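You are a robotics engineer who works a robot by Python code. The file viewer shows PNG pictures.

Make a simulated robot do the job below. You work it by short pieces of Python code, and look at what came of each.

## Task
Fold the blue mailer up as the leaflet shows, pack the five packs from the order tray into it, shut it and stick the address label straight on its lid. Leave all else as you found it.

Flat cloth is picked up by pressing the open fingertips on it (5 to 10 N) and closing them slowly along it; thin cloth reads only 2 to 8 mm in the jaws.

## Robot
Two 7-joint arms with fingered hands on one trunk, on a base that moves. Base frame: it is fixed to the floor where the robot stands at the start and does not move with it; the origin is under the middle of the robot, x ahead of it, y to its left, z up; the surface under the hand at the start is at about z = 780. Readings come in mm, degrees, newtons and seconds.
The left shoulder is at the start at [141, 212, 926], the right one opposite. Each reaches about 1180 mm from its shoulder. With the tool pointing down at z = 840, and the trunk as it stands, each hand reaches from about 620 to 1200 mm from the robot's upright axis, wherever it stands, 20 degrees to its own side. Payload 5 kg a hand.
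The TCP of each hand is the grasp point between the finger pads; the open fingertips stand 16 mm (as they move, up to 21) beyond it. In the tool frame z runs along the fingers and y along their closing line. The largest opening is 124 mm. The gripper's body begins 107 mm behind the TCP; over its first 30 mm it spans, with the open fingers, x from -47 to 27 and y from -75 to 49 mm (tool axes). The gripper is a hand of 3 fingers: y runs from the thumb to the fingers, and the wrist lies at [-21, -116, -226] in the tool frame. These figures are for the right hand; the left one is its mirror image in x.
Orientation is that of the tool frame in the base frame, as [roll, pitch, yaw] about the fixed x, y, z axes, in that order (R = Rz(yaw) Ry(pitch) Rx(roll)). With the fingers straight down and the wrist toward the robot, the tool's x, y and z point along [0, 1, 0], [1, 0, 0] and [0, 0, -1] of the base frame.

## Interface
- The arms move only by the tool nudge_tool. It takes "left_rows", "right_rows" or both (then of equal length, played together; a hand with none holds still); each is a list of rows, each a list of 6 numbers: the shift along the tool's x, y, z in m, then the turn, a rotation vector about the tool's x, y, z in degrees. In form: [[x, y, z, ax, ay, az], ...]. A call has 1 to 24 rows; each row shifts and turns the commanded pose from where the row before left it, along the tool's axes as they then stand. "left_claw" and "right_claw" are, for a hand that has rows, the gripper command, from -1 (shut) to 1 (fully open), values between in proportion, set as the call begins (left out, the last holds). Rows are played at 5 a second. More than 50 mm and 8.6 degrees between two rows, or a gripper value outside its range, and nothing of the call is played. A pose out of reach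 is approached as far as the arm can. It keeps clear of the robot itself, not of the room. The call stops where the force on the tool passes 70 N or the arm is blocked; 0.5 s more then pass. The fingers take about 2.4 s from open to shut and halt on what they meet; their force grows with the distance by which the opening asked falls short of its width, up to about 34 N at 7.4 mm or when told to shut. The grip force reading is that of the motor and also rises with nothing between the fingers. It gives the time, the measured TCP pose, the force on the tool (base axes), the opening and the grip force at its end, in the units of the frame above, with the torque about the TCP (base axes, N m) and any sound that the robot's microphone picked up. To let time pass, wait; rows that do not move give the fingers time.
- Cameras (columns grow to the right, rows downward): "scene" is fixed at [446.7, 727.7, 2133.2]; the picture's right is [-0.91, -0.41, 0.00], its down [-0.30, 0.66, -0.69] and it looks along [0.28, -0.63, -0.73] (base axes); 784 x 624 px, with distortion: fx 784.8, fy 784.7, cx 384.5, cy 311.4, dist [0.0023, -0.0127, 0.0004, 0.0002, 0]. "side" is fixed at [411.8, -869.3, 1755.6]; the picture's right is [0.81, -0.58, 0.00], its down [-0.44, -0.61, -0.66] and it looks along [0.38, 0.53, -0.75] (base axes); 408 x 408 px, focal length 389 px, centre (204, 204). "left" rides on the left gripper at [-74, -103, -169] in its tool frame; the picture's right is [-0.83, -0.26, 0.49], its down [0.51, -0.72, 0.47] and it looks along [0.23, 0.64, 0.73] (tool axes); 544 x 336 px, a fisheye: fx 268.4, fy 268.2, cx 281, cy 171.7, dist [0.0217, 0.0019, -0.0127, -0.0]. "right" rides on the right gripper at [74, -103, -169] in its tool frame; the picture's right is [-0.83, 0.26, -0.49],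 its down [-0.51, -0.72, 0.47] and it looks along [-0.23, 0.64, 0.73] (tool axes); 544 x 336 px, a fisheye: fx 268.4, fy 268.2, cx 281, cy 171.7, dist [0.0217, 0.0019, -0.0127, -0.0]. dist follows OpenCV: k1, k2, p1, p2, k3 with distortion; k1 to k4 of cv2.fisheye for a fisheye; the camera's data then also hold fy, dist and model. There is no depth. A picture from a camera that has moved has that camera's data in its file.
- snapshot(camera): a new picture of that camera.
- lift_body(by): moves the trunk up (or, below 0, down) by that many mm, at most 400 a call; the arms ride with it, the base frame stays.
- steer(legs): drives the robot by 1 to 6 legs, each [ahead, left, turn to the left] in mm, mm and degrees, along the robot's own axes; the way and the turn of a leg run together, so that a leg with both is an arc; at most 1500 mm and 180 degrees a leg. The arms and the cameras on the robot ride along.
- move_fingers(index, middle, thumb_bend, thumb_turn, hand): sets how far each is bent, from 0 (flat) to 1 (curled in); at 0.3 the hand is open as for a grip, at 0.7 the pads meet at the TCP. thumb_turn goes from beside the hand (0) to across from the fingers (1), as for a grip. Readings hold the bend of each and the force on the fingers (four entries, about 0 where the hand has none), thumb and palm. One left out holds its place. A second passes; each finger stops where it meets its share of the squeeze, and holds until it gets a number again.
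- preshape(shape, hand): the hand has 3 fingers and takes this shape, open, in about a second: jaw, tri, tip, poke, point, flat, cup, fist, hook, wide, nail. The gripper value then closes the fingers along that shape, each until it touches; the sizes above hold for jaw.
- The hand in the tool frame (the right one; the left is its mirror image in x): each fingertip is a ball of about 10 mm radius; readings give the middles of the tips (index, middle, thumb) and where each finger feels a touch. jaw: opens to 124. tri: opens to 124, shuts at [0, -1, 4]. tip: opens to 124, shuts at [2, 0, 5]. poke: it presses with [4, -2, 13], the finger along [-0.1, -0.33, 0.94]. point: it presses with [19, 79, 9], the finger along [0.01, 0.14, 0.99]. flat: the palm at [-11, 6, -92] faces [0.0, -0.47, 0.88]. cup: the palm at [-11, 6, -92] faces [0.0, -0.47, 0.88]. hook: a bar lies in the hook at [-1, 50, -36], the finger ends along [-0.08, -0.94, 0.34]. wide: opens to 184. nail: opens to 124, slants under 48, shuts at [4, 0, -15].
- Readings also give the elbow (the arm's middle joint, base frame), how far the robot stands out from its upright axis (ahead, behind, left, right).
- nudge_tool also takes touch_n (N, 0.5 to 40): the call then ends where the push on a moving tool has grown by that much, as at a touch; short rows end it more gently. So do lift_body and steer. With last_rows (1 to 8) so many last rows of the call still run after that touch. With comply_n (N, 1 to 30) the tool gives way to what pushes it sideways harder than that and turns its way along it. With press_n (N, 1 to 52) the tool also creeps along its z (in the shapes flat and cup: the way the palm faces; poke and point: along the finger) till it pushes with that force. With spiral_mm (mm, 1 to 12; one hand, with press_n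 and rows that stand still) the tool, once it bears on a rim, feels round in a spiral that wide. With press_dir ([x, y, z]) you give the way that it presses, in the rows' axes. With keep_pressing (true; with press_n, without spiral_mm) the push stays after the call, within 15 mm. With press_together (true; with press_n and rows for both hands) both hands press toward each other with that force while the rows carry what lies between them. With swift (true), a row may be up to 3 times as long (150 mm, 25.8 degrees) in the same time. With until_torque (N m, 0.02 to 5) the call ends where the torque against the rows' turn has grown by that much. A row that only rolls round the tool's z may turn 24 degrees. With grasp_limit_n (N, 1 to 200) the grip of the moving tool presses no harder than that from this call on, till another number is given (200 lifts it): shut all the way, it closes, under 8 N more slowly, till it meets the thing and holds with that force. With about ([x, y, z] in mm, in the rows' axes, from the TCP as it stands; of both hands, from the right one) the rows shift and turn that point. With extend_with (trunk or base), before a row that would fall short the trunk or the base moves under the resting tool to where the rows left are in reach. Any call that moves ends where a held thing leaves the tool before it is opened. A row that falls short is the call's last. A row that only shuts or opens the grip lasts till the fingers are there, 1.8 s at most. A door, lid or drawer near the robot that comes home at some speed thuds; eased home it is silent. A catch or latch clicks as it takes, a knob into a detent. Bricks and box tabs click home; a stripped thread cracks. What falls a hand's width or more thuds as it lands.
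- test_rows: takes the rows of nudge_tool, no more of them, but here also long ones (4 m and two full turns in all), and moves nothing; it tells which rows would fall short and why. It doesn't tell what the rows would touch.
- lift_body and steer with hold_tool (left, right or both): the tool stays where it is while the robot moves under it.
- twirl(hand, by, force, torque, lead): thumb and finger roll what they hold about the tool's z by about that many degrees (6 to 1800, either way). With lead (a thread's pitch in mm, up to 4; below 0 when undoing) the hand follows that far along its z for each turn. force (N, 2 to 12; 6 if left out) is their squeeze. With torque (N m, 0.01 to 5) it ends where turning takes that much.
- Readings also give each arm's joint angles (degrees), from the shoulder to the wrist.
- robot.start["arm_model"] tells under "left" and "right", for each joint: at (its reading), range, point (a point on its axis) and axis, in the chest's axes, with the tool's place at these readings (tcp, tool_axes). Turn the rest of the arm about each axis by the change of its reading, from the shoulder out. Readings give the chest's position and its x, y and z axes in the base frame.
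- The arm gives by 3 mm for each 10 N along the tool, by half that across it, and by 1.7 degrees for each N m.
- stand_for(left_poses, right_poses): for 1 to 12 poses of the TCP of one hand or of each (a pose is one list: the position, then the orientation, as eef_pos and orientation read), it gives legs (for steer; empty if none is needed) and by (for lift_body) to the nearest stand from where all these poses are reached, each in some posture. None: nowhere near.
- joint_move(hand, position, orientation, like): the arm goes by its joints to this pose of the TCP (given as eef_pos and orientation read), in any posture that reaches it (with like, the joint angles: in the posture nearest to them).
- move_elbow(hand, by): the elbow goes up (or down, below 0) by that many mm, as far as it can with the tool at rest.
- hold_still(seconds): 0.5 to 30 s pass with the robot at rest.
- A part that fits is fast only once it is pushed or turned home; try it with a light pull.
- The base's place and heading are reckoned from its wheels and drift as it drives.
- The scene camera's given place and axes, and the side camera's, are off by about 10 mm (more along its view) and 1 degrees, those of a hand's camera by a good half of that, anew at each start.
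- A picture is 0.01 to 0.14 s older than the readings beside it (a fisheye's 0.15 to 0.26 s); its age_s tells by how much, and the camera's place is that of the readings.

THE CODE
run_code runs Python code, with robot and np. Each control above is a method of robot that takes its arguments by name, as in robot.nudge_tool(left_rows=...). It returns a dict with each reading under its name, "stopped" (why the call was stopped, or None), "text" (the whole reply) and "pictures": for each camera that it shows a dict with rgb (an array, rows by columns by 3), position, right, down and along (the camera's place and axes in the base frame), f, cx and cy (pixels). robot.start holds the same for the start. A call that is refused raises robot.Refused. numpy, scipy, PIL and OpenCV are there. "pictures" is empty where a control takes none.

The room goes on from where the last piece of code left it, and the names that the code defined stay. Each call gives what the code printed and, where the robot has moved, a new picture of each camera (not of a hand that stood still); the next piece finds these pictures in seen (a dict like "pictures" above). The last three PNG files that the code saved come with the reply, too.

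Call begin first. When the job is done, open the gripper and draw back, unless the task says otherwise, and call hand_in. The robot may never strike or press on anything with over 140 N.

Request:
begin()

```text
The code runs in /workdir/runs/start0.
clock: 0.0
left_eef_pos: [645.8, 253.6, 1035.6]
left_orientation: [-180.0, 0.0, 90.0]
left_contact_force: [0.3, -0.3, -0.9]
left_torque: [0.03, 0.0, 0.01]
left_width: 123.4
left_grip_force: 0.0
left_shape: jaw
left_bend: [0.3, 0.3, 0.3, 0.97]
left_finger forces: [0.0, 0.1, 0.1, 0.1, 0.0, 0.0]
left_fingertips: [[-8.1, 71.2, 4.0], [16.6, 70.6, 4.5], [-0.3, -71.9, 1.8]]
left_joint angles: [136.1, 54.6, -41.9, 120.8, 81.5, -115.2, 55.9]
left_elbow: [438.2, 586.8, 964.8]
right_eef_pos: [607.5, -334.3, 1056.1]
right_orientation: [-180.0, 0.0, 90.0]
right_contact_force: [-0.1, 0.2, 0.1]
right_torque: [-0.01, 0.0, 0.0]
right_width: 123.9
right_grip_force: 0.1
right_shape: jaw
right_bend: [0.3, 0.3, 0.3, 0.97]
right_finger forces: [0.0, 0.0, 0.0, 0.1, 0.1, 0.1]
right_fingertips: [[9.2, 71.7, 4.5], [-15.9, 72.0, 5.1], [0.0, -71.8, 1.4]]
right_joint angles: [134.8, 63.8, -36.0, 120.5, -93.4, 115.2, -131.4]
right_elbow: [372.1, -632.5, 957.3]
trunk travel left (down, up): [-125.0, 438.0]
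robot x, y, heading: [-0.8, 1.8, 0.1]
stands out: [741.0, 306.0, 683.0, 727.0]
chest position: [127.8, -1.0, 940.5]
chest axes: [[0.7178, 0.0, -0.6962], [0.0, 1.0, 0.0], [0.6962, 0.0, 0.7178]]
at 0 s; pictures: scene, right, left, side
```

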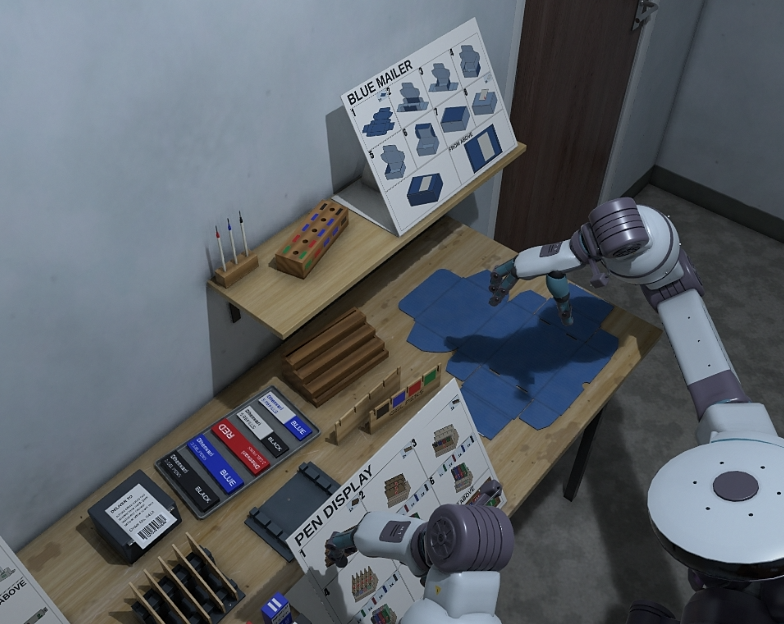

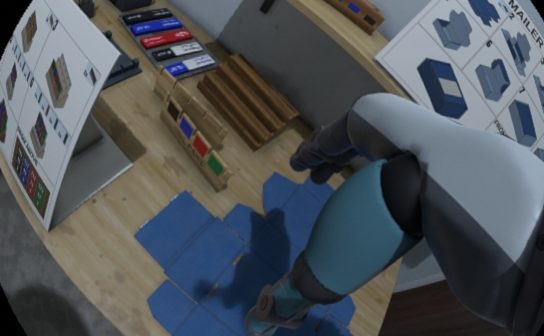

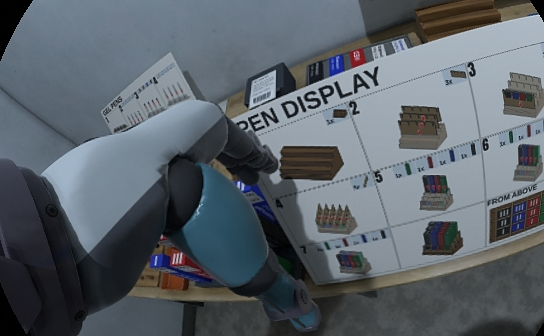

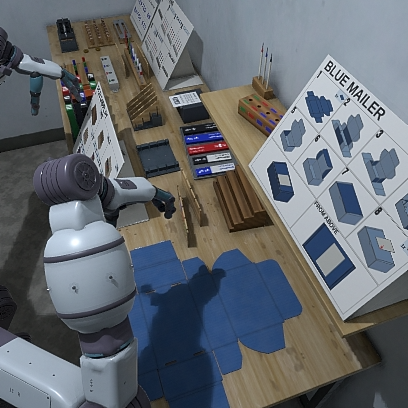

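```python
import cv2, json
from PIL import Image
print(robot.start.keys())
print(robot.start['arm_model'])
for k,v in robot.start['pictures'].items():
    print(k,{a:b for a,b in v.items() if a!='rgb'})
def save(name,rgb,box=None,s=1):
    im=Image.fromarray(rgb)
    if box: im=im.crop(box)
    im=im.resize((int(im.width*s),int(im.height*s)),Image.LANCZOS)
    im.save(name)
P=robot.start['pictures']
save('a.png',P['scene']['rgb'],(330,10,540,245),5)
save('b.png',P['side']['rgb'],(240,45,408,325),4.5)
save('c.png',P['scene']['rgb'],(380,230,680,460),4)
```

```text
dict_keys(['stopped', 'text', 'clock', 'left_eef_pos', 'left_orientation', 'left_contact_force', 'left_torque', 'left_width', 'left_grip_force', 'left_shape', 'left_bend', 'left_finger forces', 'left_fingertips', 'left_joint angles', 'left_elbow', 'right_eef_pos', 'right_orientation', 'right_contact_force', 'right_torque', 'right_width', 'right_grip_force', 'right_shape', 'right_bend', 'right_finger forces', 'right_fingertips', 'right_joint angles', 'right_elbow', 'trunk travel left (down, up)', 'robot x, y, heading', 'stands out', 'chest position', 'chest axes', 'pictures', 'arm_model'])
{'left': {'at': [136.06, 54.62, -41.88, 120.84, 81.52, -115.17, 55.94], 'range': [[-66.0, 170.0], [-23.0, 147.0], [-147.0, 147.0], [2.0, 144.0], [-164.0, 164.0], [-115.0, 115.0], [-172.0, 172.0]], 'point': [[20.0, 127.9, 0.0], [20.0, 211.7, 0.0], [77.7, 328.7, 59.8], [206.5, 587.9, 232.1], [167.6, 500.0, 341.7], [65.0, 274.8, 511.8], [119.3, 274.8, 503.3]], 'axis': [[0.0, -1.0, 0.0], [-0.72, 0.0, 0.6939], [-0.4017, -0.8154, -0.4169], [0.9019, -0.4311, -0.0261], [0.342, 0.7498, -0.5664], [-0.1278, -0.56, -0.8185], [-0.988, 0.0, 0.1542]], 'slides': [False, False, False, False, False, False, False], 'tcp': [305.1, 253.5, 430.5],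 'tool_axes': [[0.0, 1.0, 0.0], [0.7178, 0.0, 0.6962], [0.6962, 0.0, -0.7178]]}, 'right': {'at': [134.85, 63.82, -36.02, 120.5, -93.36, 115.16, -131.41], 'range': [[-66.0, 170.0], [-23.0, 147.0], [-147.0, 147.0], [2.0, 144.0], [-164.0, 164.0], [-115.0, 115.0], [-172.0, 172.0]], 'point': [[20.0, -128.0, 0.0], [20.0, -211.7, 0.0], [64.9, -340.5, 44.6], [162.6, -631.7, 182.8], [122.4, -558.8, 302.5], [24.0, -354.9, 499.7], [78.3, -355.0, 491.3]], 'axis': [[0.0, -1.0, 0.0], [0.7052, 0.0, -0.709], [0.3128, -0.8974, 0.3111], [-0.9293, -0.3568, -0.0949], [-0.3277, 0.679, 0.6569], [-0.1152, 0.6614, -0.7411], [0.9881, -0.0003, -0.1539]], 'slides': [False, False, False, False, False, False, False], 'tcp': [264.1, -333.7, 418.6], 'tool_axes': [[0.0003, 1.0, -0.0001], [0.7175, -0.0001, 0.6965], [0.6965, -0.0003, -0.7175]]}}
scene {'position': array([ 446.7,  727.7, 2133.2]), 'right': array([-0.9115, -0.4112,  0.    ]), 'down': array([-0.2993,  0.6634, -0.6858]), 'along': array([ 0.282 , -0.6251, -0.7278]), 'f': 784.8, 'cx': 384.5, 'cy': 311.4, 'fy': 784.7, 'dist': array([ 0.0023, -0.0127,  0.0004,  0.0002,  0.    ]), 'model': 'radial', 'age_s': 0.044}
right {'position': array([ 505.4, -259.5, 1223.6]), 'right': array([ 0.2606, -0.8306,  0.4922]), 'down': array([-0.7228, -0.5058, -0.4708]), 'along': array([ 0.6399, -0.233 , -0.7322]), 'f': 268.4, 'cx': 281.0, 'cy': 171.7, 'fy': 268.2, 'dist': array([ 0.0217,  0.0019, -0.0127, -0.    ]), 'model': 'fisheye', 'age_s': 0.241}
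left {'position': array([ 541.6,  180.5, 1204.5]), 'right': array([-0.2616, -0.8305, -0.4918]), 'down': array([-0.7222,  0.5065, -0.4711]), 'along': array([ 0.6404,  0.2319, -0.7322]), 'f': 268.4, 'cx': 281.0, 'cy': 171.7, 'fy': 268.2, 'dist': array([ 0.0217,  0.0019, -0.0127, -0.    ]), 'model': 'fisheye', 'age_s': 0.238}
side {'position': array([ 411.8, -869.3, 1755.6]), 'right': array([ 0.8119, -0.5838,  0.    ]), 'down': array([-0.4393, -0.6111, -0.6585]), 'along': array([ 0.3844,  0.5346, -0.7526]), 'f': 388.7, 'cx': 204.0, 'cy': 204.0, 'age_s': 0.045}
at 0 s; pictures: a.png, b.png, c.png
```

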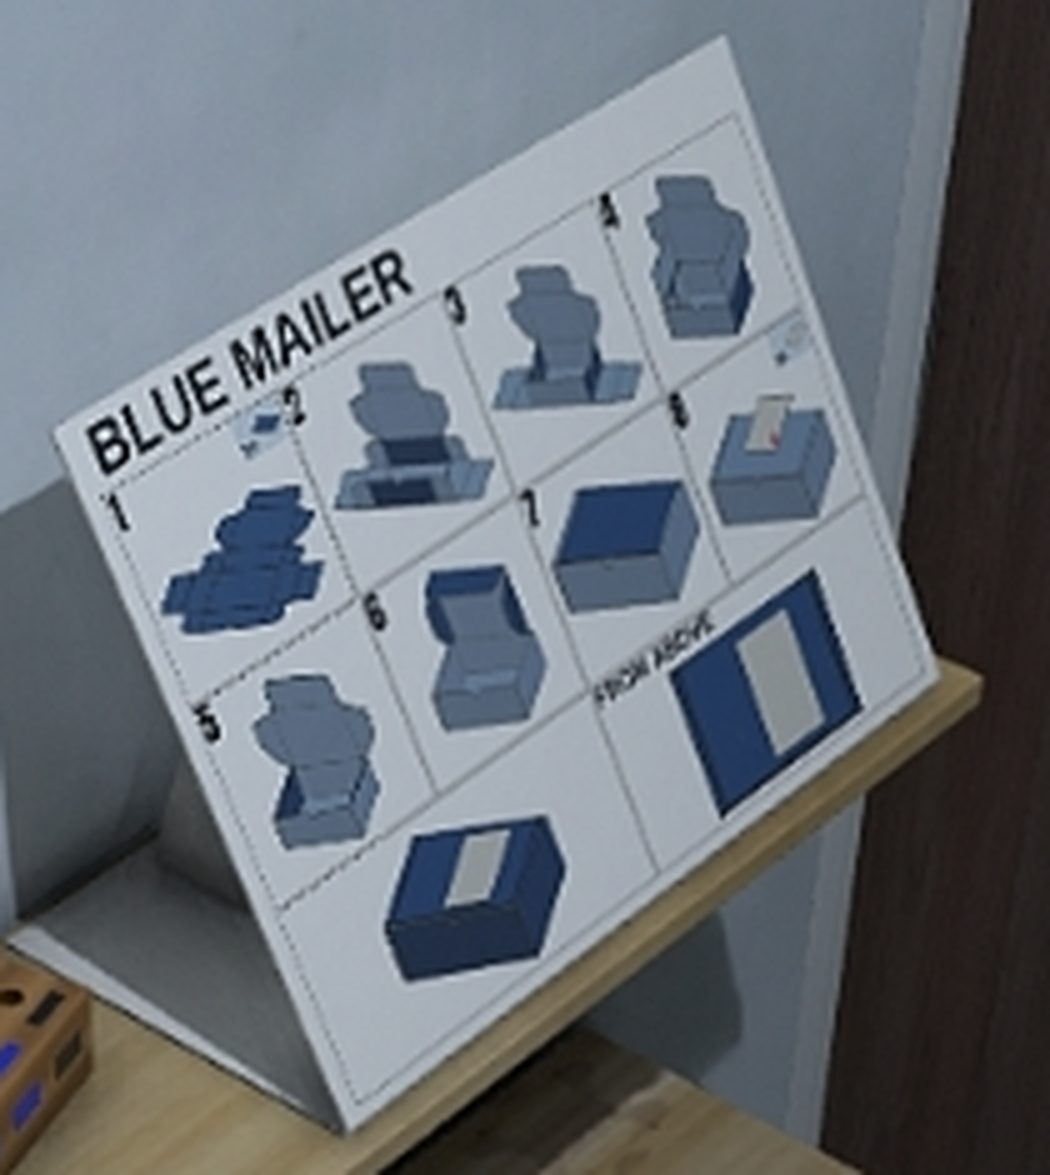

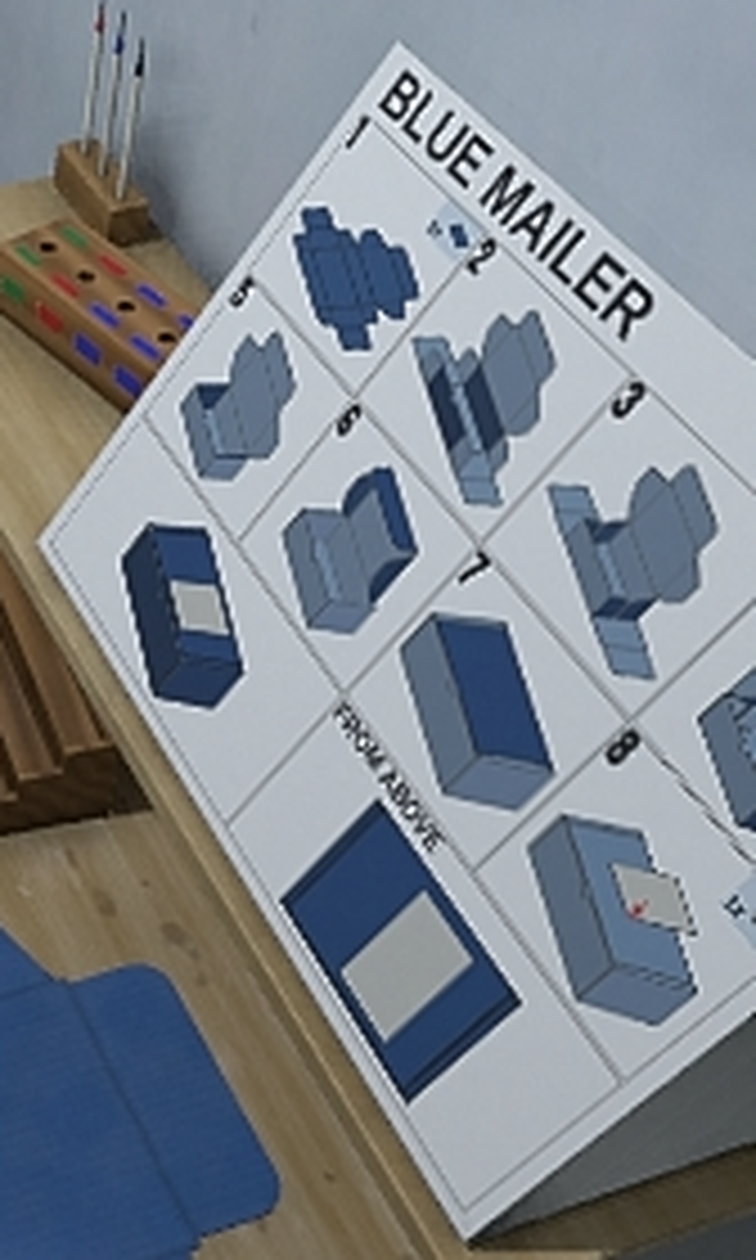

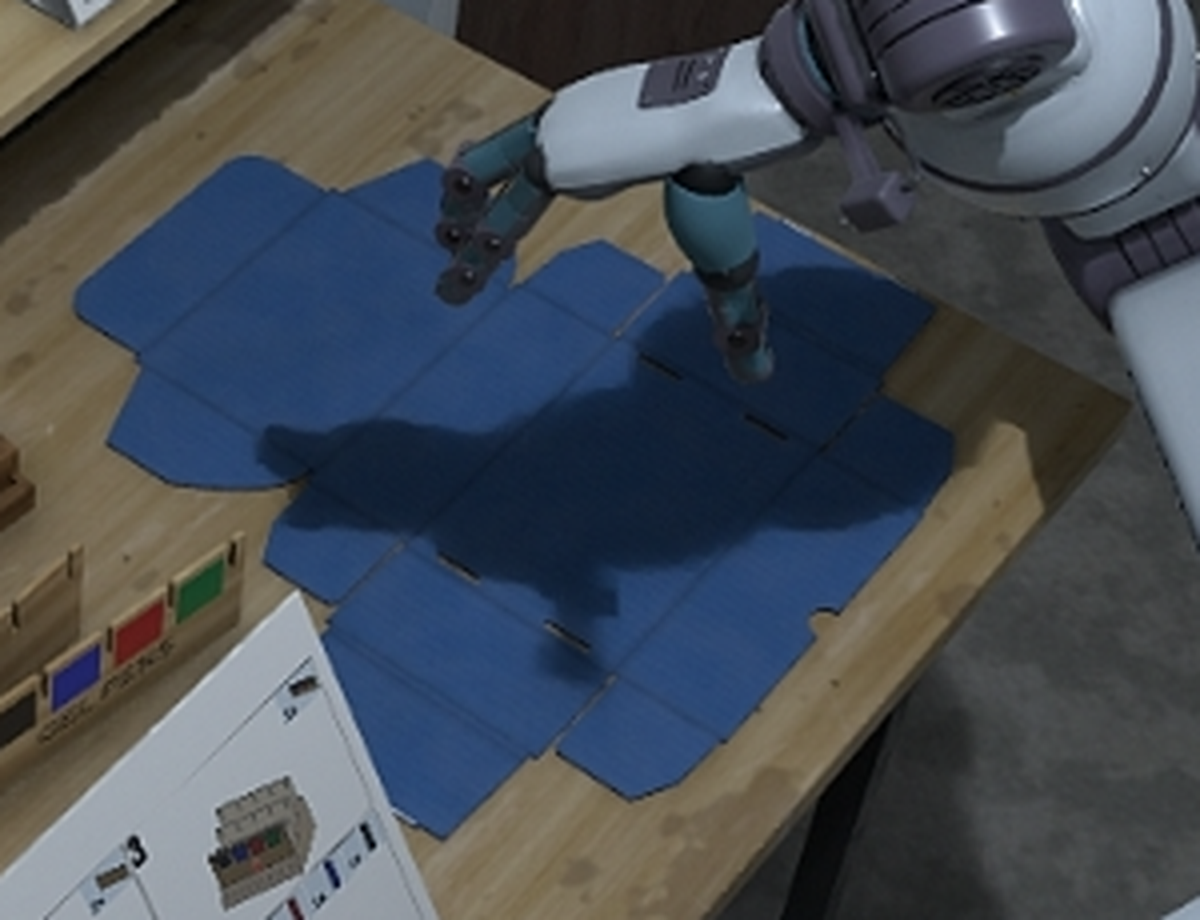

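```python
import time
from scipy.spatial.transform import Rotation as Rot
from PIL import ImageDraw
def proj(c,pts):
    pts=np.atleast_2d(np.array(pts,float))
    d=pts-c['position']
    X=d@c['right'];Y=d@c['down'];Z=d@c['along']
    fy=c.get('fy',c['f'])
    if c.get('model')=='fisheye':
        r=np.hypot(X,Y)+1e-12; th=np.arctan2(r,Z); k=c['dist']
        td=th*(1+k[0]*th**2+k[1]*th**4+k[2]*th**6+k[3]*th**8)
        u=c['f']*td*X/r+c['cx']; v=fy*td*Y/r+c['cy']
        bad=th>1.45; u[bad]=-1e4; v[bad]=-1e4
    else:
        x=X/Z;y=Y/Z
        if 'dist' in c:
            k1,k2,p1,p2,k3=c['dist'];r2=x*x+y*y;f=1+k1*r2+k2*r2*r2+k3*r2**3
            x,y=x*f+2*p1*x*y+p2*(r2+2*x*x), y*f+p1*(r2+2*y*y)+2*p2*x*y
        u=c['f']*x+c['cx'];v=fy*y+c['cy']
    return np.stack([u,v],1)
def ray(c,uv):
    fy=c.get('fy',c['f'])
    x=(uv[0]-c['cx'])/c['f'];y=(uv[1]-c['cy'])/fy
    if c.get('model')=='fisheye':
        td=np.hypot(x,y)+1e-12;th=td;k=c['dist']
        for i in range(30): th=td/(1+k[0]*th**2+k[1]*th**4+k[2]*th**6+k[3]*th**8)
        d=np.array([np.sin(th)*x/td,np.sin(th)*y/td,np.cos(th)])
    else:
        if 'dist' in c:
            k1,k2,p1,p2,k3=c['dist'];x0,y0=x,y
            for i in range(10):
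                r2=x*x+y*y;f=1+k1*r2+k2*r2*r2
                x=(x0-2*p1*x*y-p2*(r2+2*x*x))/f;y=(y0-p1*(r2+2*y*y)-2*p2*x*y)/f
        d=np.array([x,y,1.])
    w=d[0]*c['right']+d[1]*c['down']+d[2]*c['along']
    return w/np.linalg.norm(w)
def onz(c,uv,z=780):
    d=ray(c,uv);return c['position']+d*(z-c['position'][2])/d[2]
def tri(*obs):
    A=np.zeros((3,3));b=np.zeros(3)
    for c,uv in obs:
        d=ray(c,uv);M=np.eye(3)-np.outer(d,d);A+=M;b+=M@c['position']
    p=np.linalg.solve(A,b)
    return p,[round(float(np.linalg.norm(np.cross(p-c['position'],ray(c,uv)))),1) for c,uv in obs]
def top(c,name,xr=(400,1100),yr=(-700,100),z=780,s=1.5,grid=50,gain=1.0):
    # up = +x, left = +y
    H=int((xr[1]-xr[0])*s);W=int((yr[1]-yr[0])*s)
    vv,uu=np.mgrid[0:H,0:W]
    pts=np.stack([xr[1]-vv/s,yr[1]-uu/s,np.full(vv.shape,z)],-1).reshape(-1,3)
    uv=proj(c,pts).reshape(H,W,2).astype(np.float32)
    im=cv2.remap(c['rgb'],uv[...,0],uv[...,1],cv2.INTER_CUBIC)
    im=np.clip(im*float(gain),0,255).astype(np.uint8)
    I=Image.fromarray(im);D=ImageDraw.Draw(I,'RGBA')
    if grid:
        for x in range(int(np.ceil(xr[0]/grid))*grid,int(xr[1])+1,grid):
            v=(xr[1]-x)*s;D.line([(0,v),(W,v)],fill=(255,255,0,50));D.text((2,v+1),str(x),fill=(255,255,0,255))
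        for y in range(int(np.ceil(yr[0]/grid))*grid,int(yr[1])+1,grid):
            u=(yr[1]-y)*s;D.line([(u,0),(u,H)],fill=(255,255,0,50));D.text((u+2,2),str(y),fill=(255,255,0,255))
    if name: I.save(name)
    return im
top(P['scene'],'a.png',xr=(350,1250),yr=(-750,500),s=1.2,gain=1.4)
top(P['side'],'b.png',xr=(350,1250),yr=(-750,500),s=1.2,gain=1.3)
top(P['right'],'c.png',xr=(350,1250),yr=(-750,500),s=1.2,gain=1.3)
```

```text
at 0 s; pictures: a.png, b.png, c.png
```

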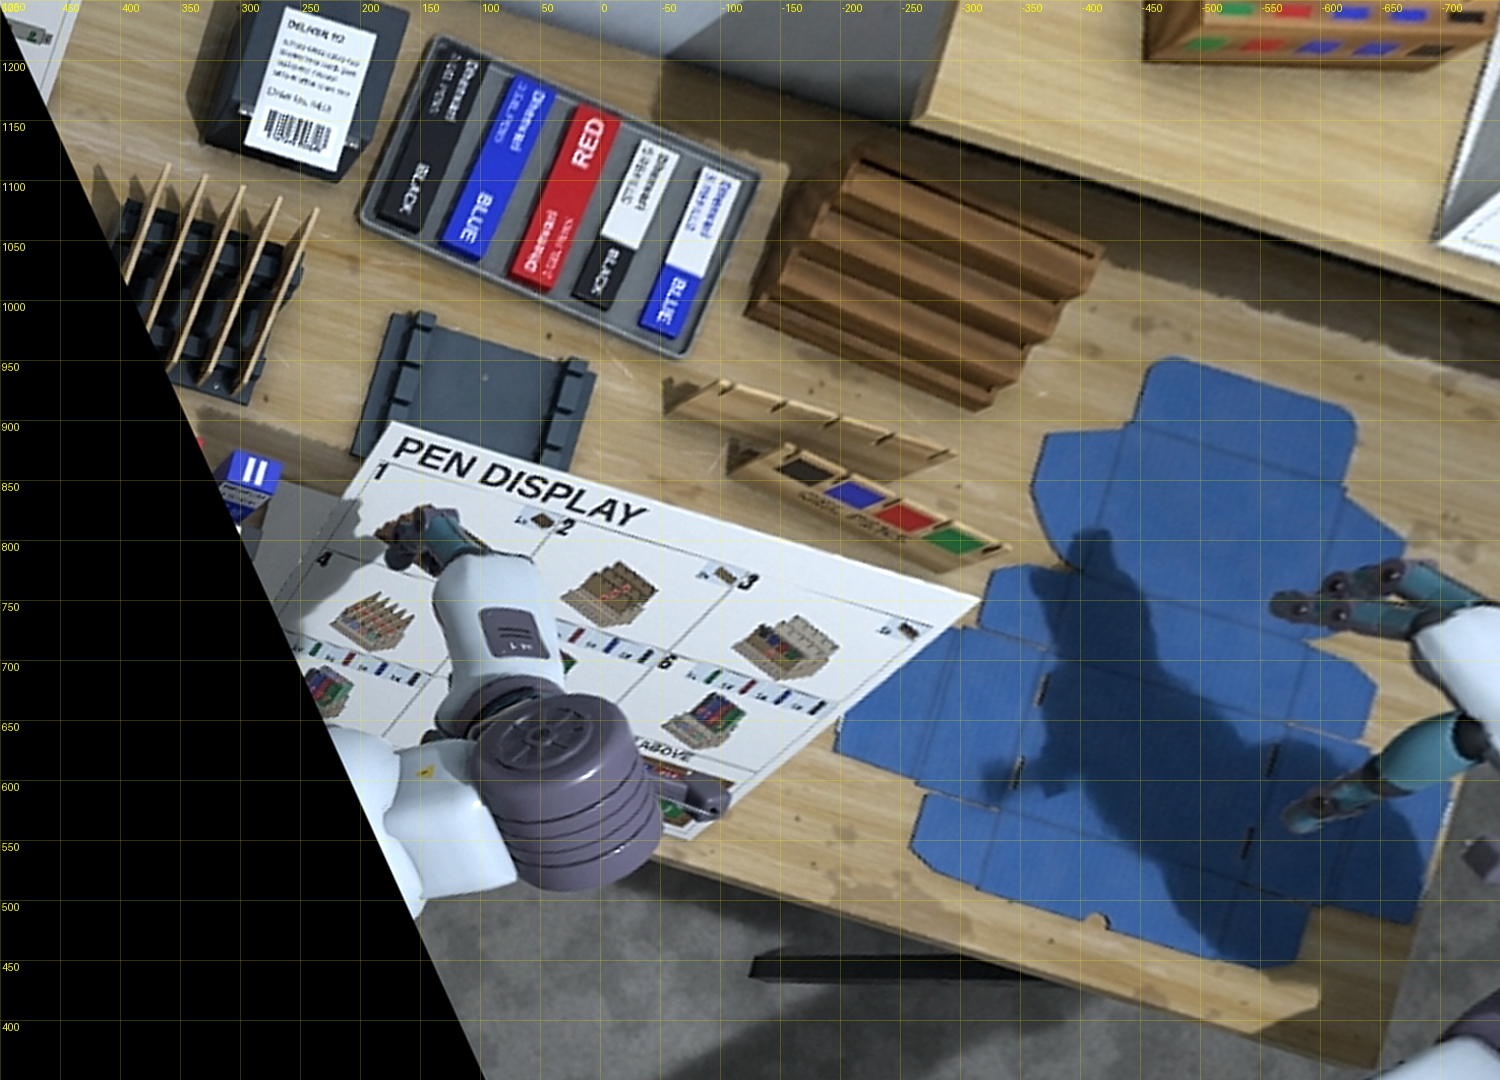

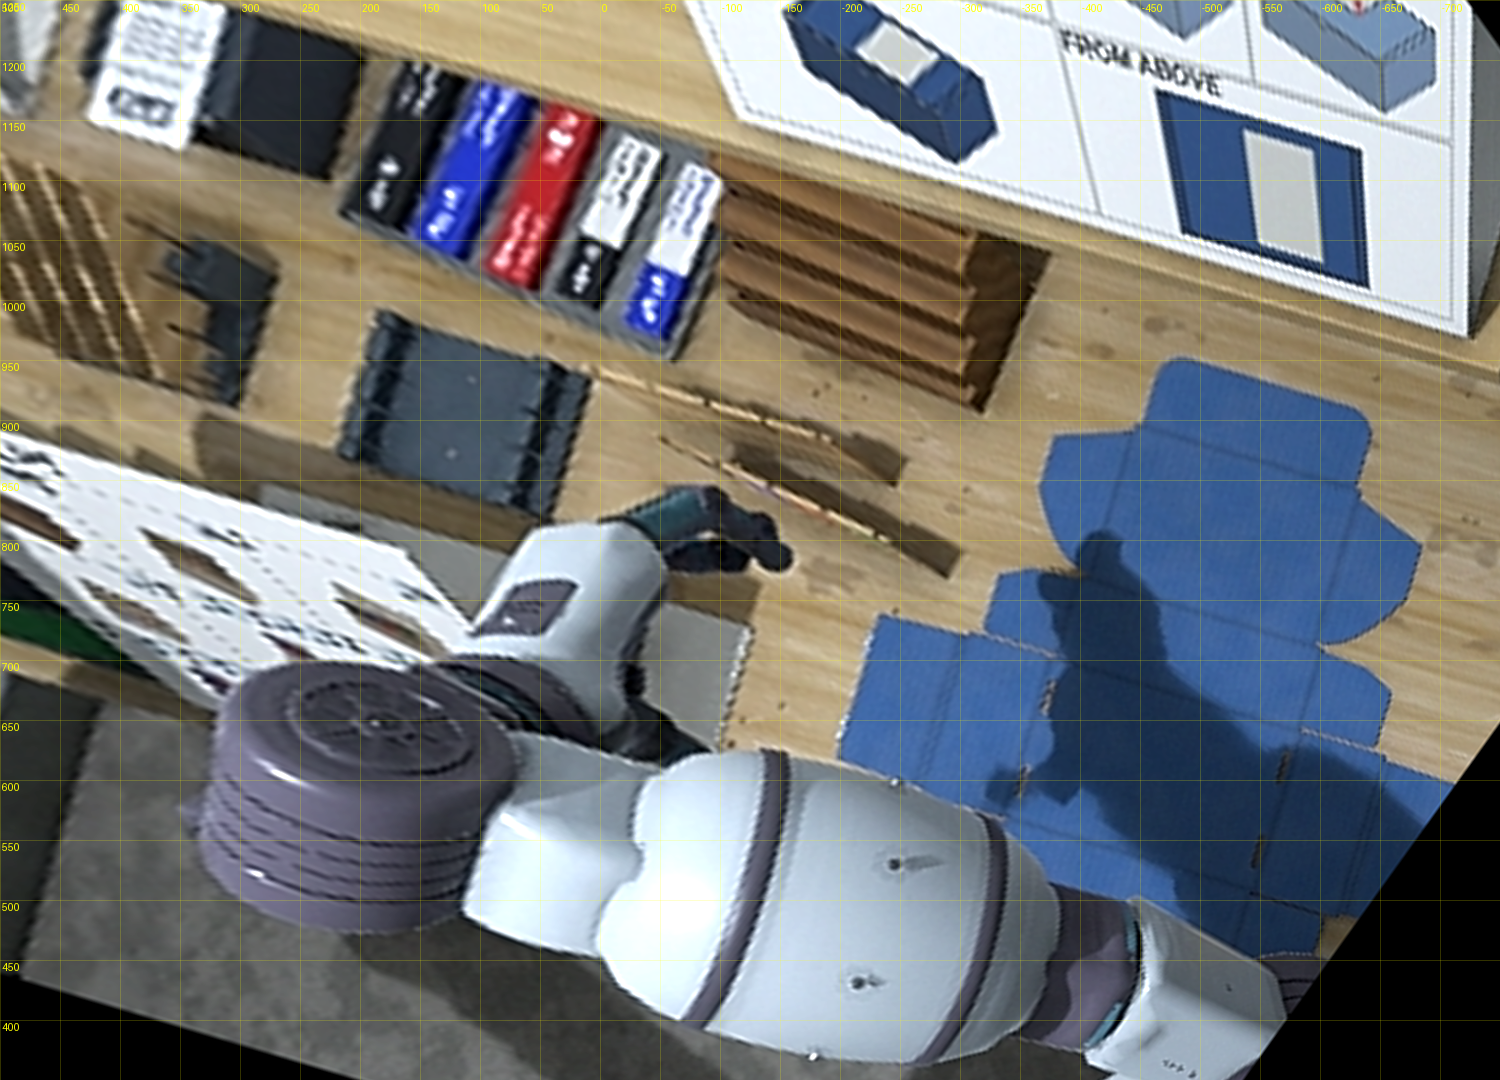

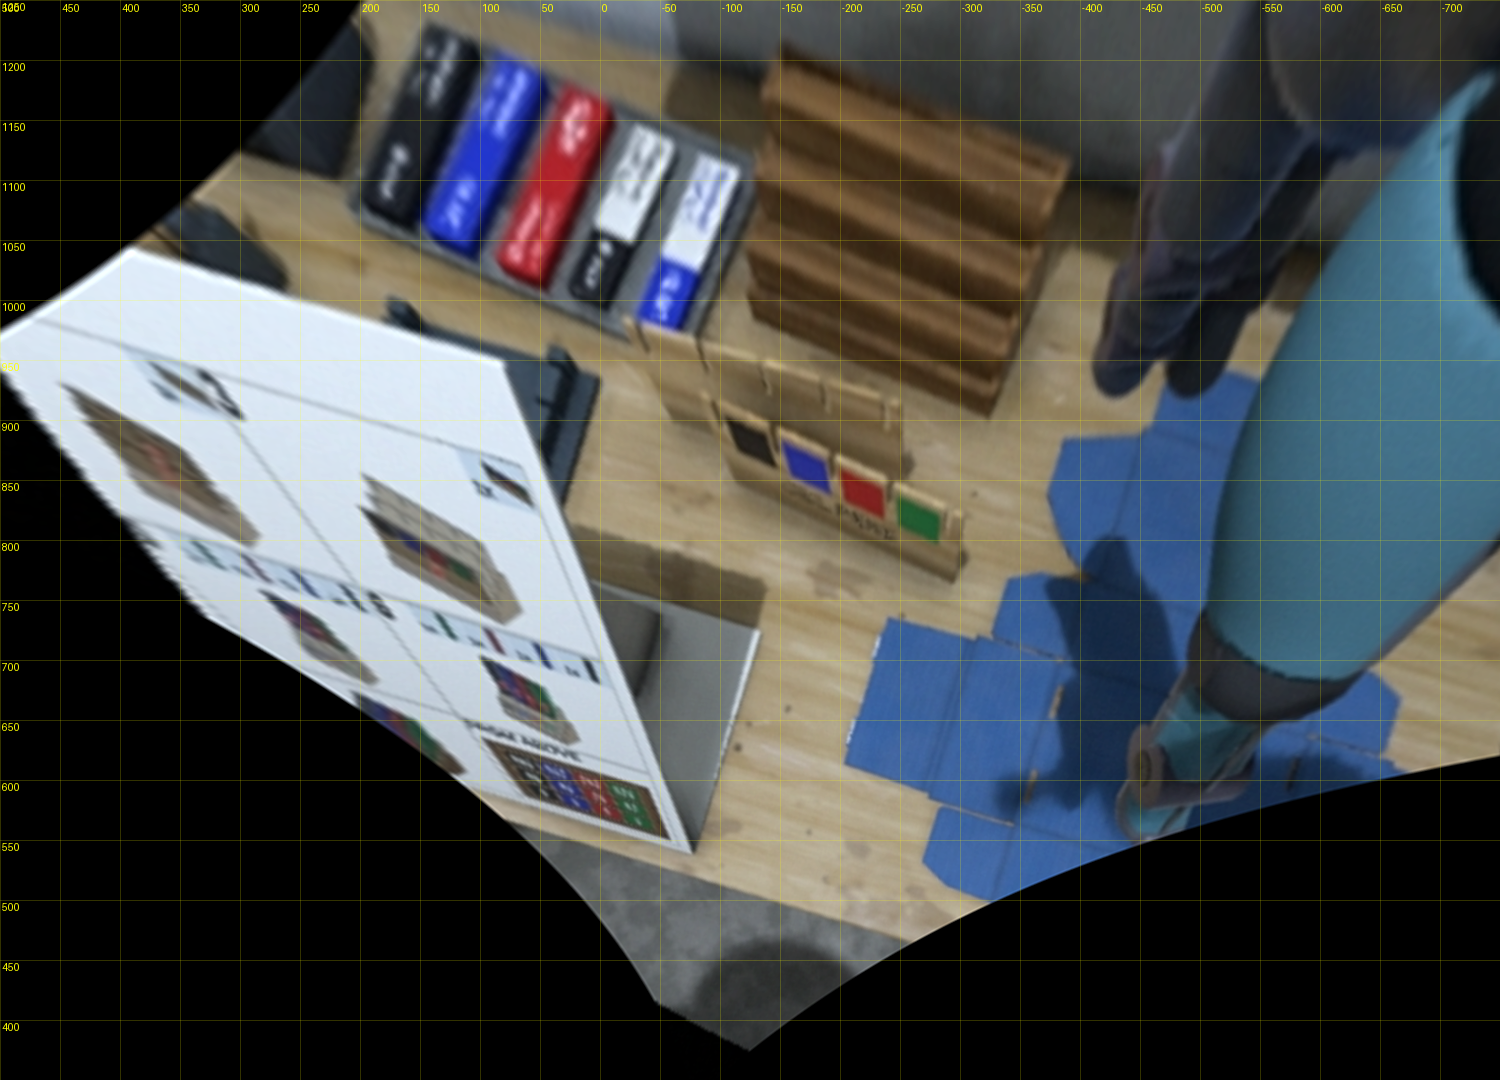

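```python
np.set_printoptions(precision=1,suppress=True,linewidth=160)
sc,sd,rc,lc=P['scene'],P['side'],P['right'],P['left']
print('pen leaflet top right',tri((sc,(457,378)),(rc,(118,57))))
print('pen leaflet top left',tri((sc,(286,539)),(sd,(101,82))))
print('mailer leaflet BL',tri((sc,(399,236)),(sd,(249,165))))
print('mailer leaflet BR',tri((sc,(519,147)),(sd,(344,321))))
print('mailer leaflet TL',tri((sc,(341,95)),(sd,(328,54))))
print('shelf front left',tri((sc,(283,336)),(sd,(203,91))))
print('label BL',tri((sc,(143,550)),(sd,(175,107))))
print('label BR',tri((sc,(176,519)),(sd,(200,103))))
for uv in [(662,331),(520,510),(470,225)]: print(onz(sc,uv))
save('a.png',P['scene']['rgb'],(70,370,350,624),4.5)
save('b.png',P['side']['rgb'],(100,60,280,260),6)
save('c.png',P['right']['rgb'],None,2.5)
```

```text
pen leaflet top right (array([ 686.7, -118.2, 1037. ]), [0.5, 0.5])
pen leaflet top left (array([ 811.5,  279.4, 1043.7]), [0.7, 0.7])
mailer leaflet BL (array([ 909.3, -363.7, 1097.7]), [2.6, 2.6])
mailer leaflet BR (array([ 789.1, -770.3, 1087.5]), [4.8, 4.8])
mailer leaflet TL (array([1049.5, -407.8, 1358.9]), [5.0, 5.0])
shelf front left (array([ 996.5,  -38.6, 1098.5]), [9.5, 9.5])
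label BL (array([1111.9,  308.1,  808.4]), [1.8, 1.8])
label BR (array([1133. ,  223.5,  832. ]), [45.4, 45.4])
[ 360.1 -641.9  780. ]
[520.3 -65.4 780. ]
[ 894.1 -813.6  780. ]
at 0 s; pictures: a.png, b.png, c.png
```

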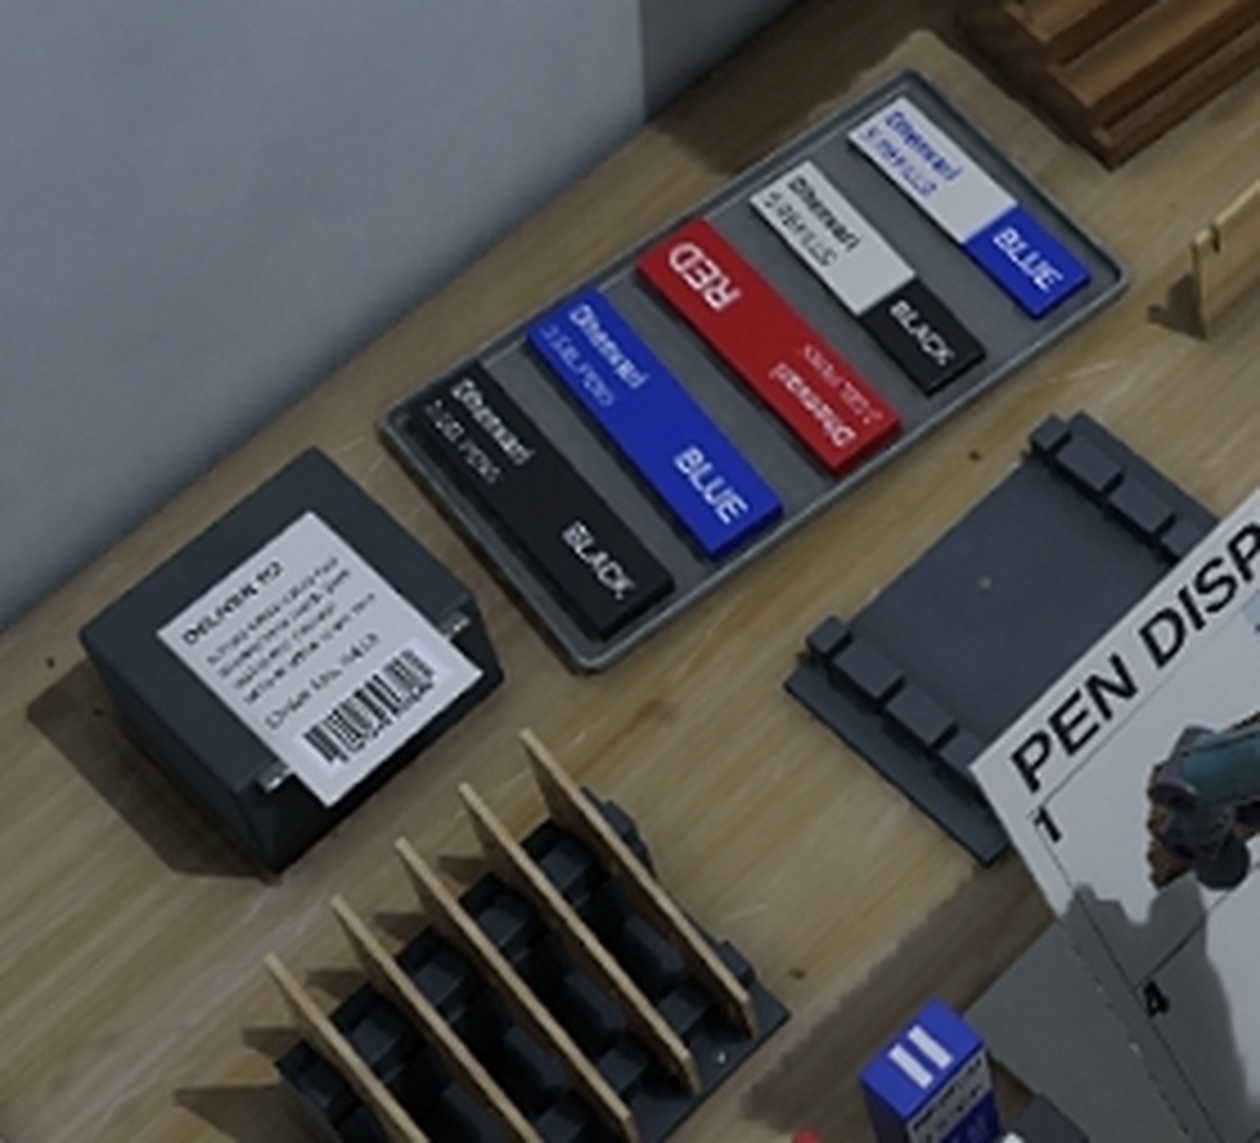

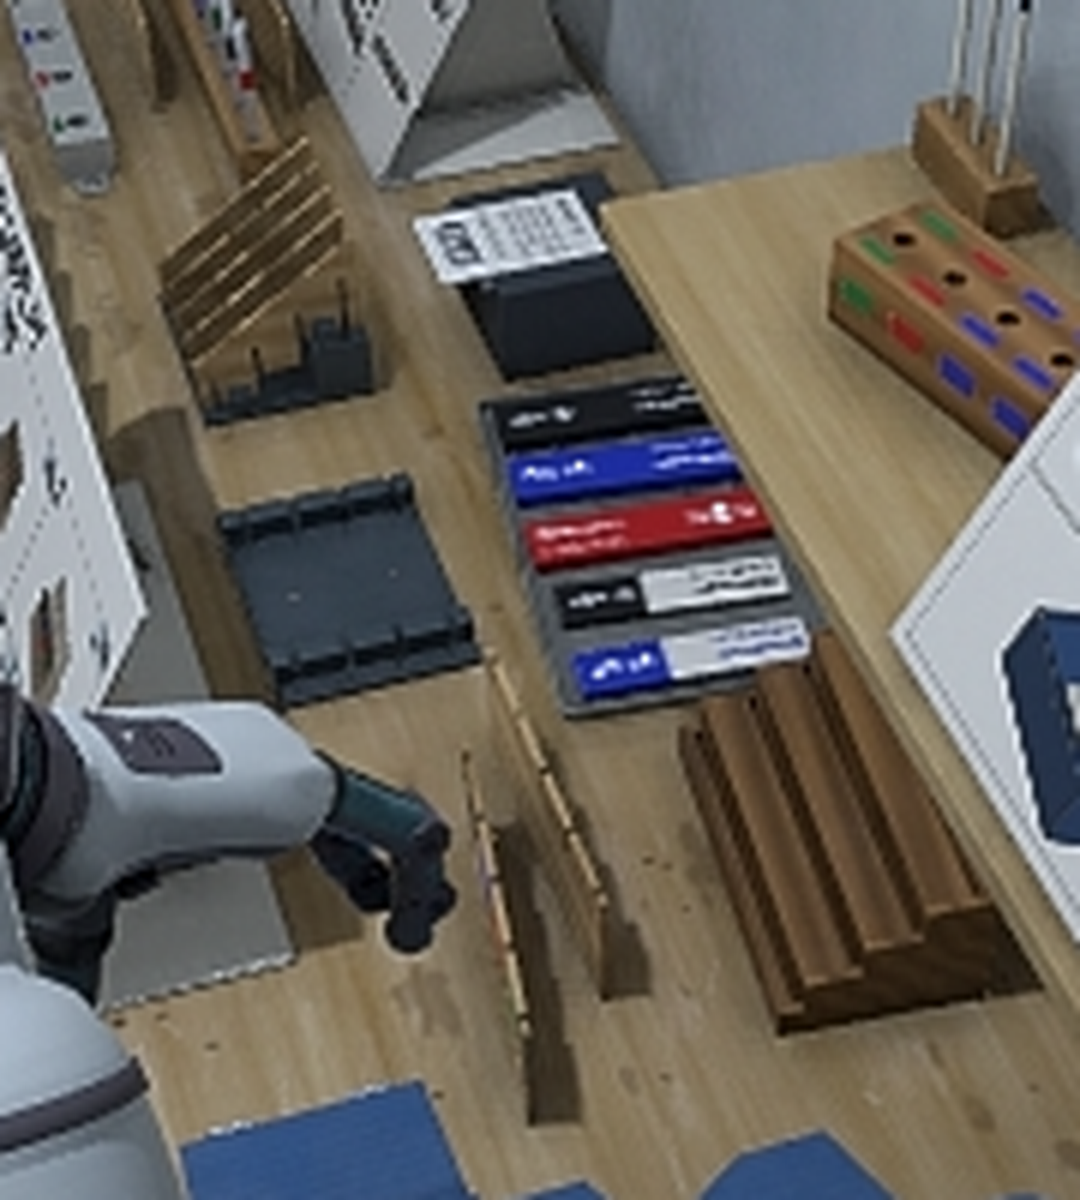

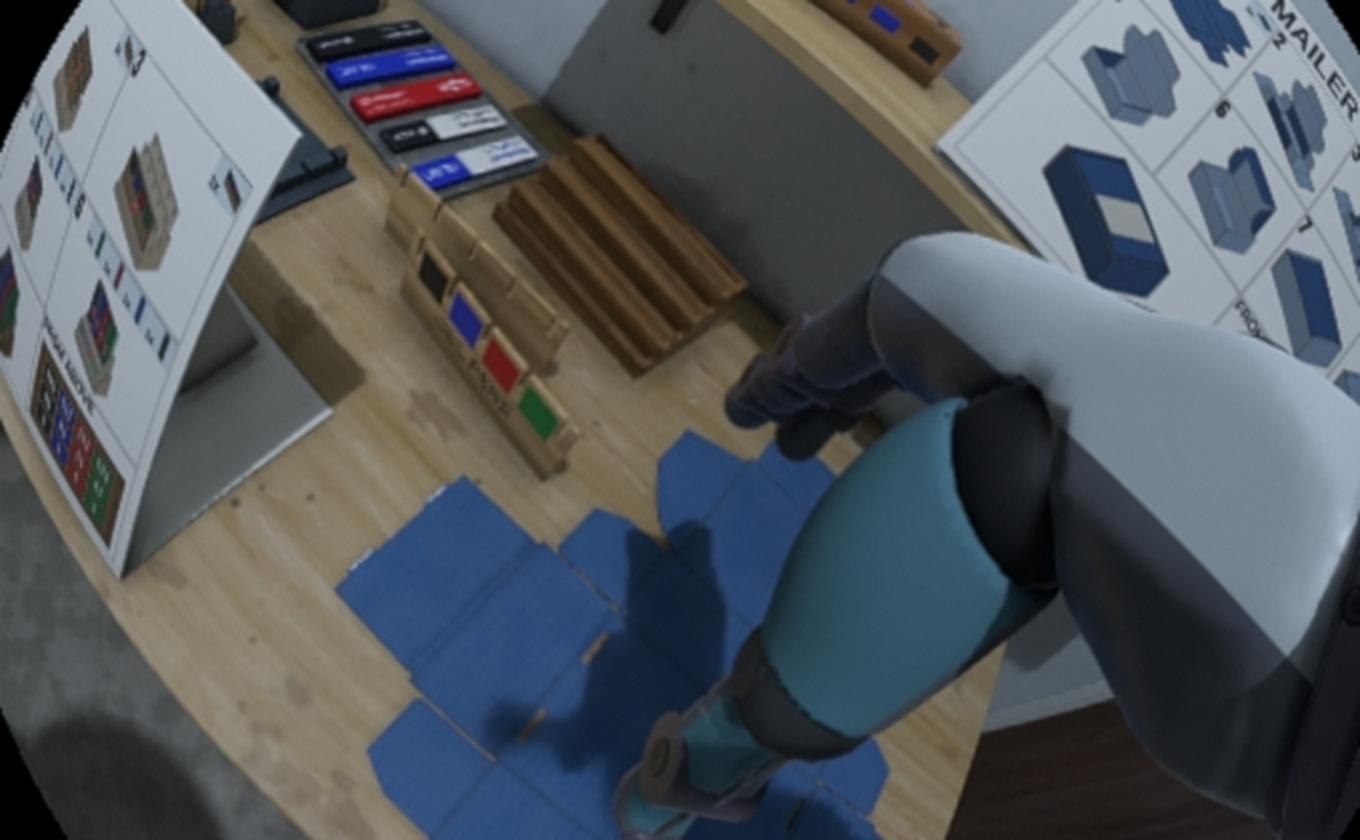

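```python
TH=np.radians(-15.5)
RT=Rot.from_euler('z',TH).as_matrix()
def B(p): return RT@np.array(p,float)
def T(p): return RT.T@np.array(p,float)
S=dict(robot.start)
PIC=dict(robot.start['pictures'])
def upd(r):
    global S
    S.update({k:v for k,v in r.items() if k not in('pictures',)})
    for k,v in (r.get('pictures') or {}).items(): PIC[k]=v
    return r
def pose(h):
    return T(S[h+'_eef_pos']), RT.T@Rot.from_euler('xyz',S[h+'_orientation'],degrees=True).as_matrix()
def tips(h):
    p,R=pose(h); return np.array([p+R@np.array(t) for t in S[h+'_fingertips']])
def st(h=None):
    for k in ([h] if h else ['left','right']):
        p,R=pose(k)
        print(k,'p',p,'y',np.round(R[:,1],2).tolist(),'z',np.round(R[:,2],2).tolist(),'F',T(S[k+'_contact_force']),'w',S[k+'_width'],'g',S[k+'_grip_force'],'elb',T(S[k+'_elbow']).round(),'q',np.round(S[k+'_joint angles']).tolist())
    if S.get('stopped'): print('STOPPED',S['stopped'])
def camT(c):
    d=dict(c)
    for k in('position','right','down','along'): d[k]=T(c[k])
    return d
def snap(n):
    r=robot.snapshot(camera=n); 
    PIC[n]=r['pictures'][n]; return camT(PIC[n])
r=upd(robot.lift_body(by=250)); print(r['text'])
st()
```

```text
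clock: 3.5
left_eef_pos: [647.0, 252.9, 1285.3]
left_orientation: [-179.9, 0.0, 90.0]
left_contact_force: [0.9, -0.3, 0.0]
left_torque: [-0.04, 0.01, 0.0]
left_width: 123.4
left_grip_force: 0.0
left_shape: jaw
left_bend: [0.3, 0.3, 0.3, 0.97]
left_finger forces: [0.2, 0.0, 0.1, 0.0, 0.0, 0.1]
left_fingertips: [[-8.1, 71.2, 4.0], [16.6, 70.6, 4.5], [-0.3, -71.9, 1.8]]
left_joint angles: [119.7, 49.9, -40.5, 114.2, 74.1, -115.1, 50.1]
left_elbow: [408.7, 563.4, 1199.7]
right_eef_pos: [609.5, -334.6, 1305.1]
right_orientation: [179.9, -0.1, 90.0]
right_contact_force: [0.4, -0.2, -0.8]
right_torque: [0.03, -0.01, -0.01]
right_width: 123.6
right_grip_force: 0.2
right_shape: jaw
right_bend: [0.3, 0.3, 0.3, 0.97]
right_finger forces: [0.0, 0.0, 0.0, 0.0, 0.0, 0.0]
right_fingertips: [[9.2, 71.7, 4.5], [-15.9, 72.0, 5.1], [0.0, -71.8, 1.4]]
right_joint angles: [120.2, 59.6, -37.3, 114.6, -100.0, 113.8, -135.8]
right_elbow: [344.6, -613.3, 1204.6]
trunk travel left (down, up): [-375.0, 188.0]
robot x, y, heading: [-0.7, 1.8, 0.1]
stands out: [742.0, 278.0, 659.0, 710.0]
chest position: [66.7, -0.2, 1190.1]
chest axes: [[0.854, 0.0001, -0.5203], [0.0, 1.0, 0.0001], [0.5203, -0.0001, 0.854]]
left p [ 555.9  416.6 1285.3] y [0.96, 0.27, -0.0] z [-0.0, -0.0, -1.0] F [ 0.9 -0.   0. ] w 123.4 g 0.0 elb [ 243.  652. 1200.] q [120.0, 50.0, -40.0, 114.0, 74.0, -115.0, 50.0]
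right p [ 676.8 -159.5 1305.1] y [0.96, 0.27, 0.0] z [0.0, 0.0, -1.0] F [ 0.4 -0.1 -0.8] w 123.6 g 0.2 elb [ 496. -499. 1205.] q [120.0, 60.0, -37.0, 115.0, -100.0, 114.0, -136.0]
at 4 s; pictures: scene, right, left, side
```

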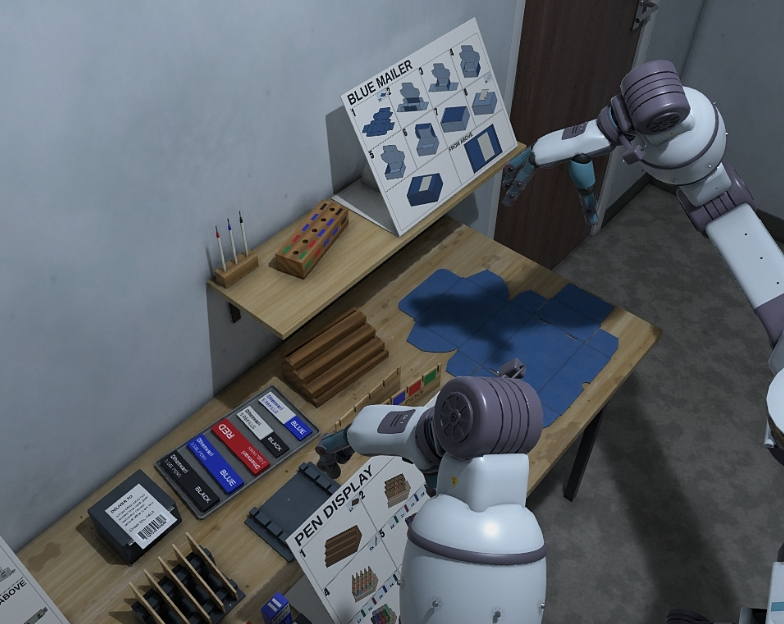

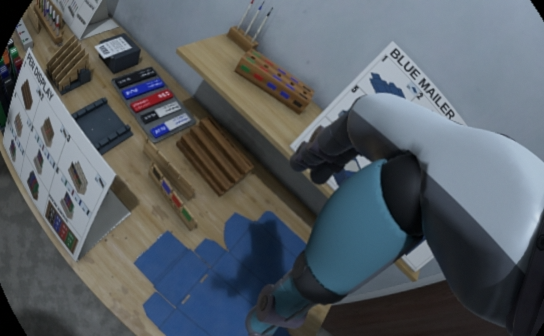

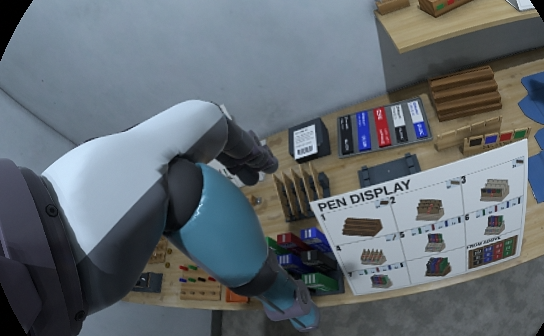

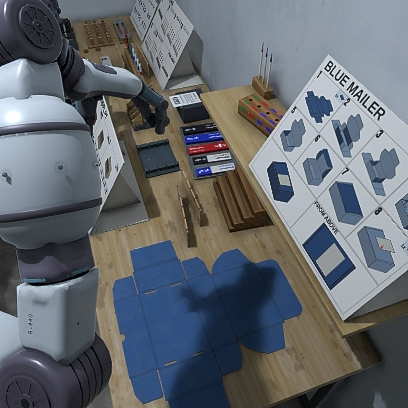

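```python
s0=camT(seen['scene']); d0=camT(seen['side'])
r=upd(robot.steer(legs=[[0,0,-15.6],[-130,-300,0]])); print(r['stopped'],r['robot x, y, heading'])
st()
c=snap('scene'); top(c,'a.png',xr=(480,1100),yr=(-580,120),s=2,gain=1.4)
c=snap('side'); top(c,'b.png',xr=(480,1100),yr=(-580,120),s=2,gain=1.4)
```

```text
None [-203.8, -256.7, -15.7]
left p [ 518.1  -48.1 1285.1] y [1.0, -0.0, -0.0] z [-0.0, -0.0, -1.0] F [-0.6 -0.6  0.3] w 123.4 g 0.1 elb [ 285.  260. 1194.] q [120.0, 50.0, -40.0, 114.0, 74.0, -115.0, 50.0]
right p [ 477.7 -633.6 1306. ] y [1.0, -0.0, 0.0] z [0.0, -0.0, -1.0] F [-0.1  0.5 -0.8] w 123.6 g 0.1 elb [ 215. -916. 1202.] q [120.0, 60.0, -37.0, 115.0, -100.0, 114.0, -136.0]
at 8 s; pictures: scene, right, left, side, a.png, b.png
```

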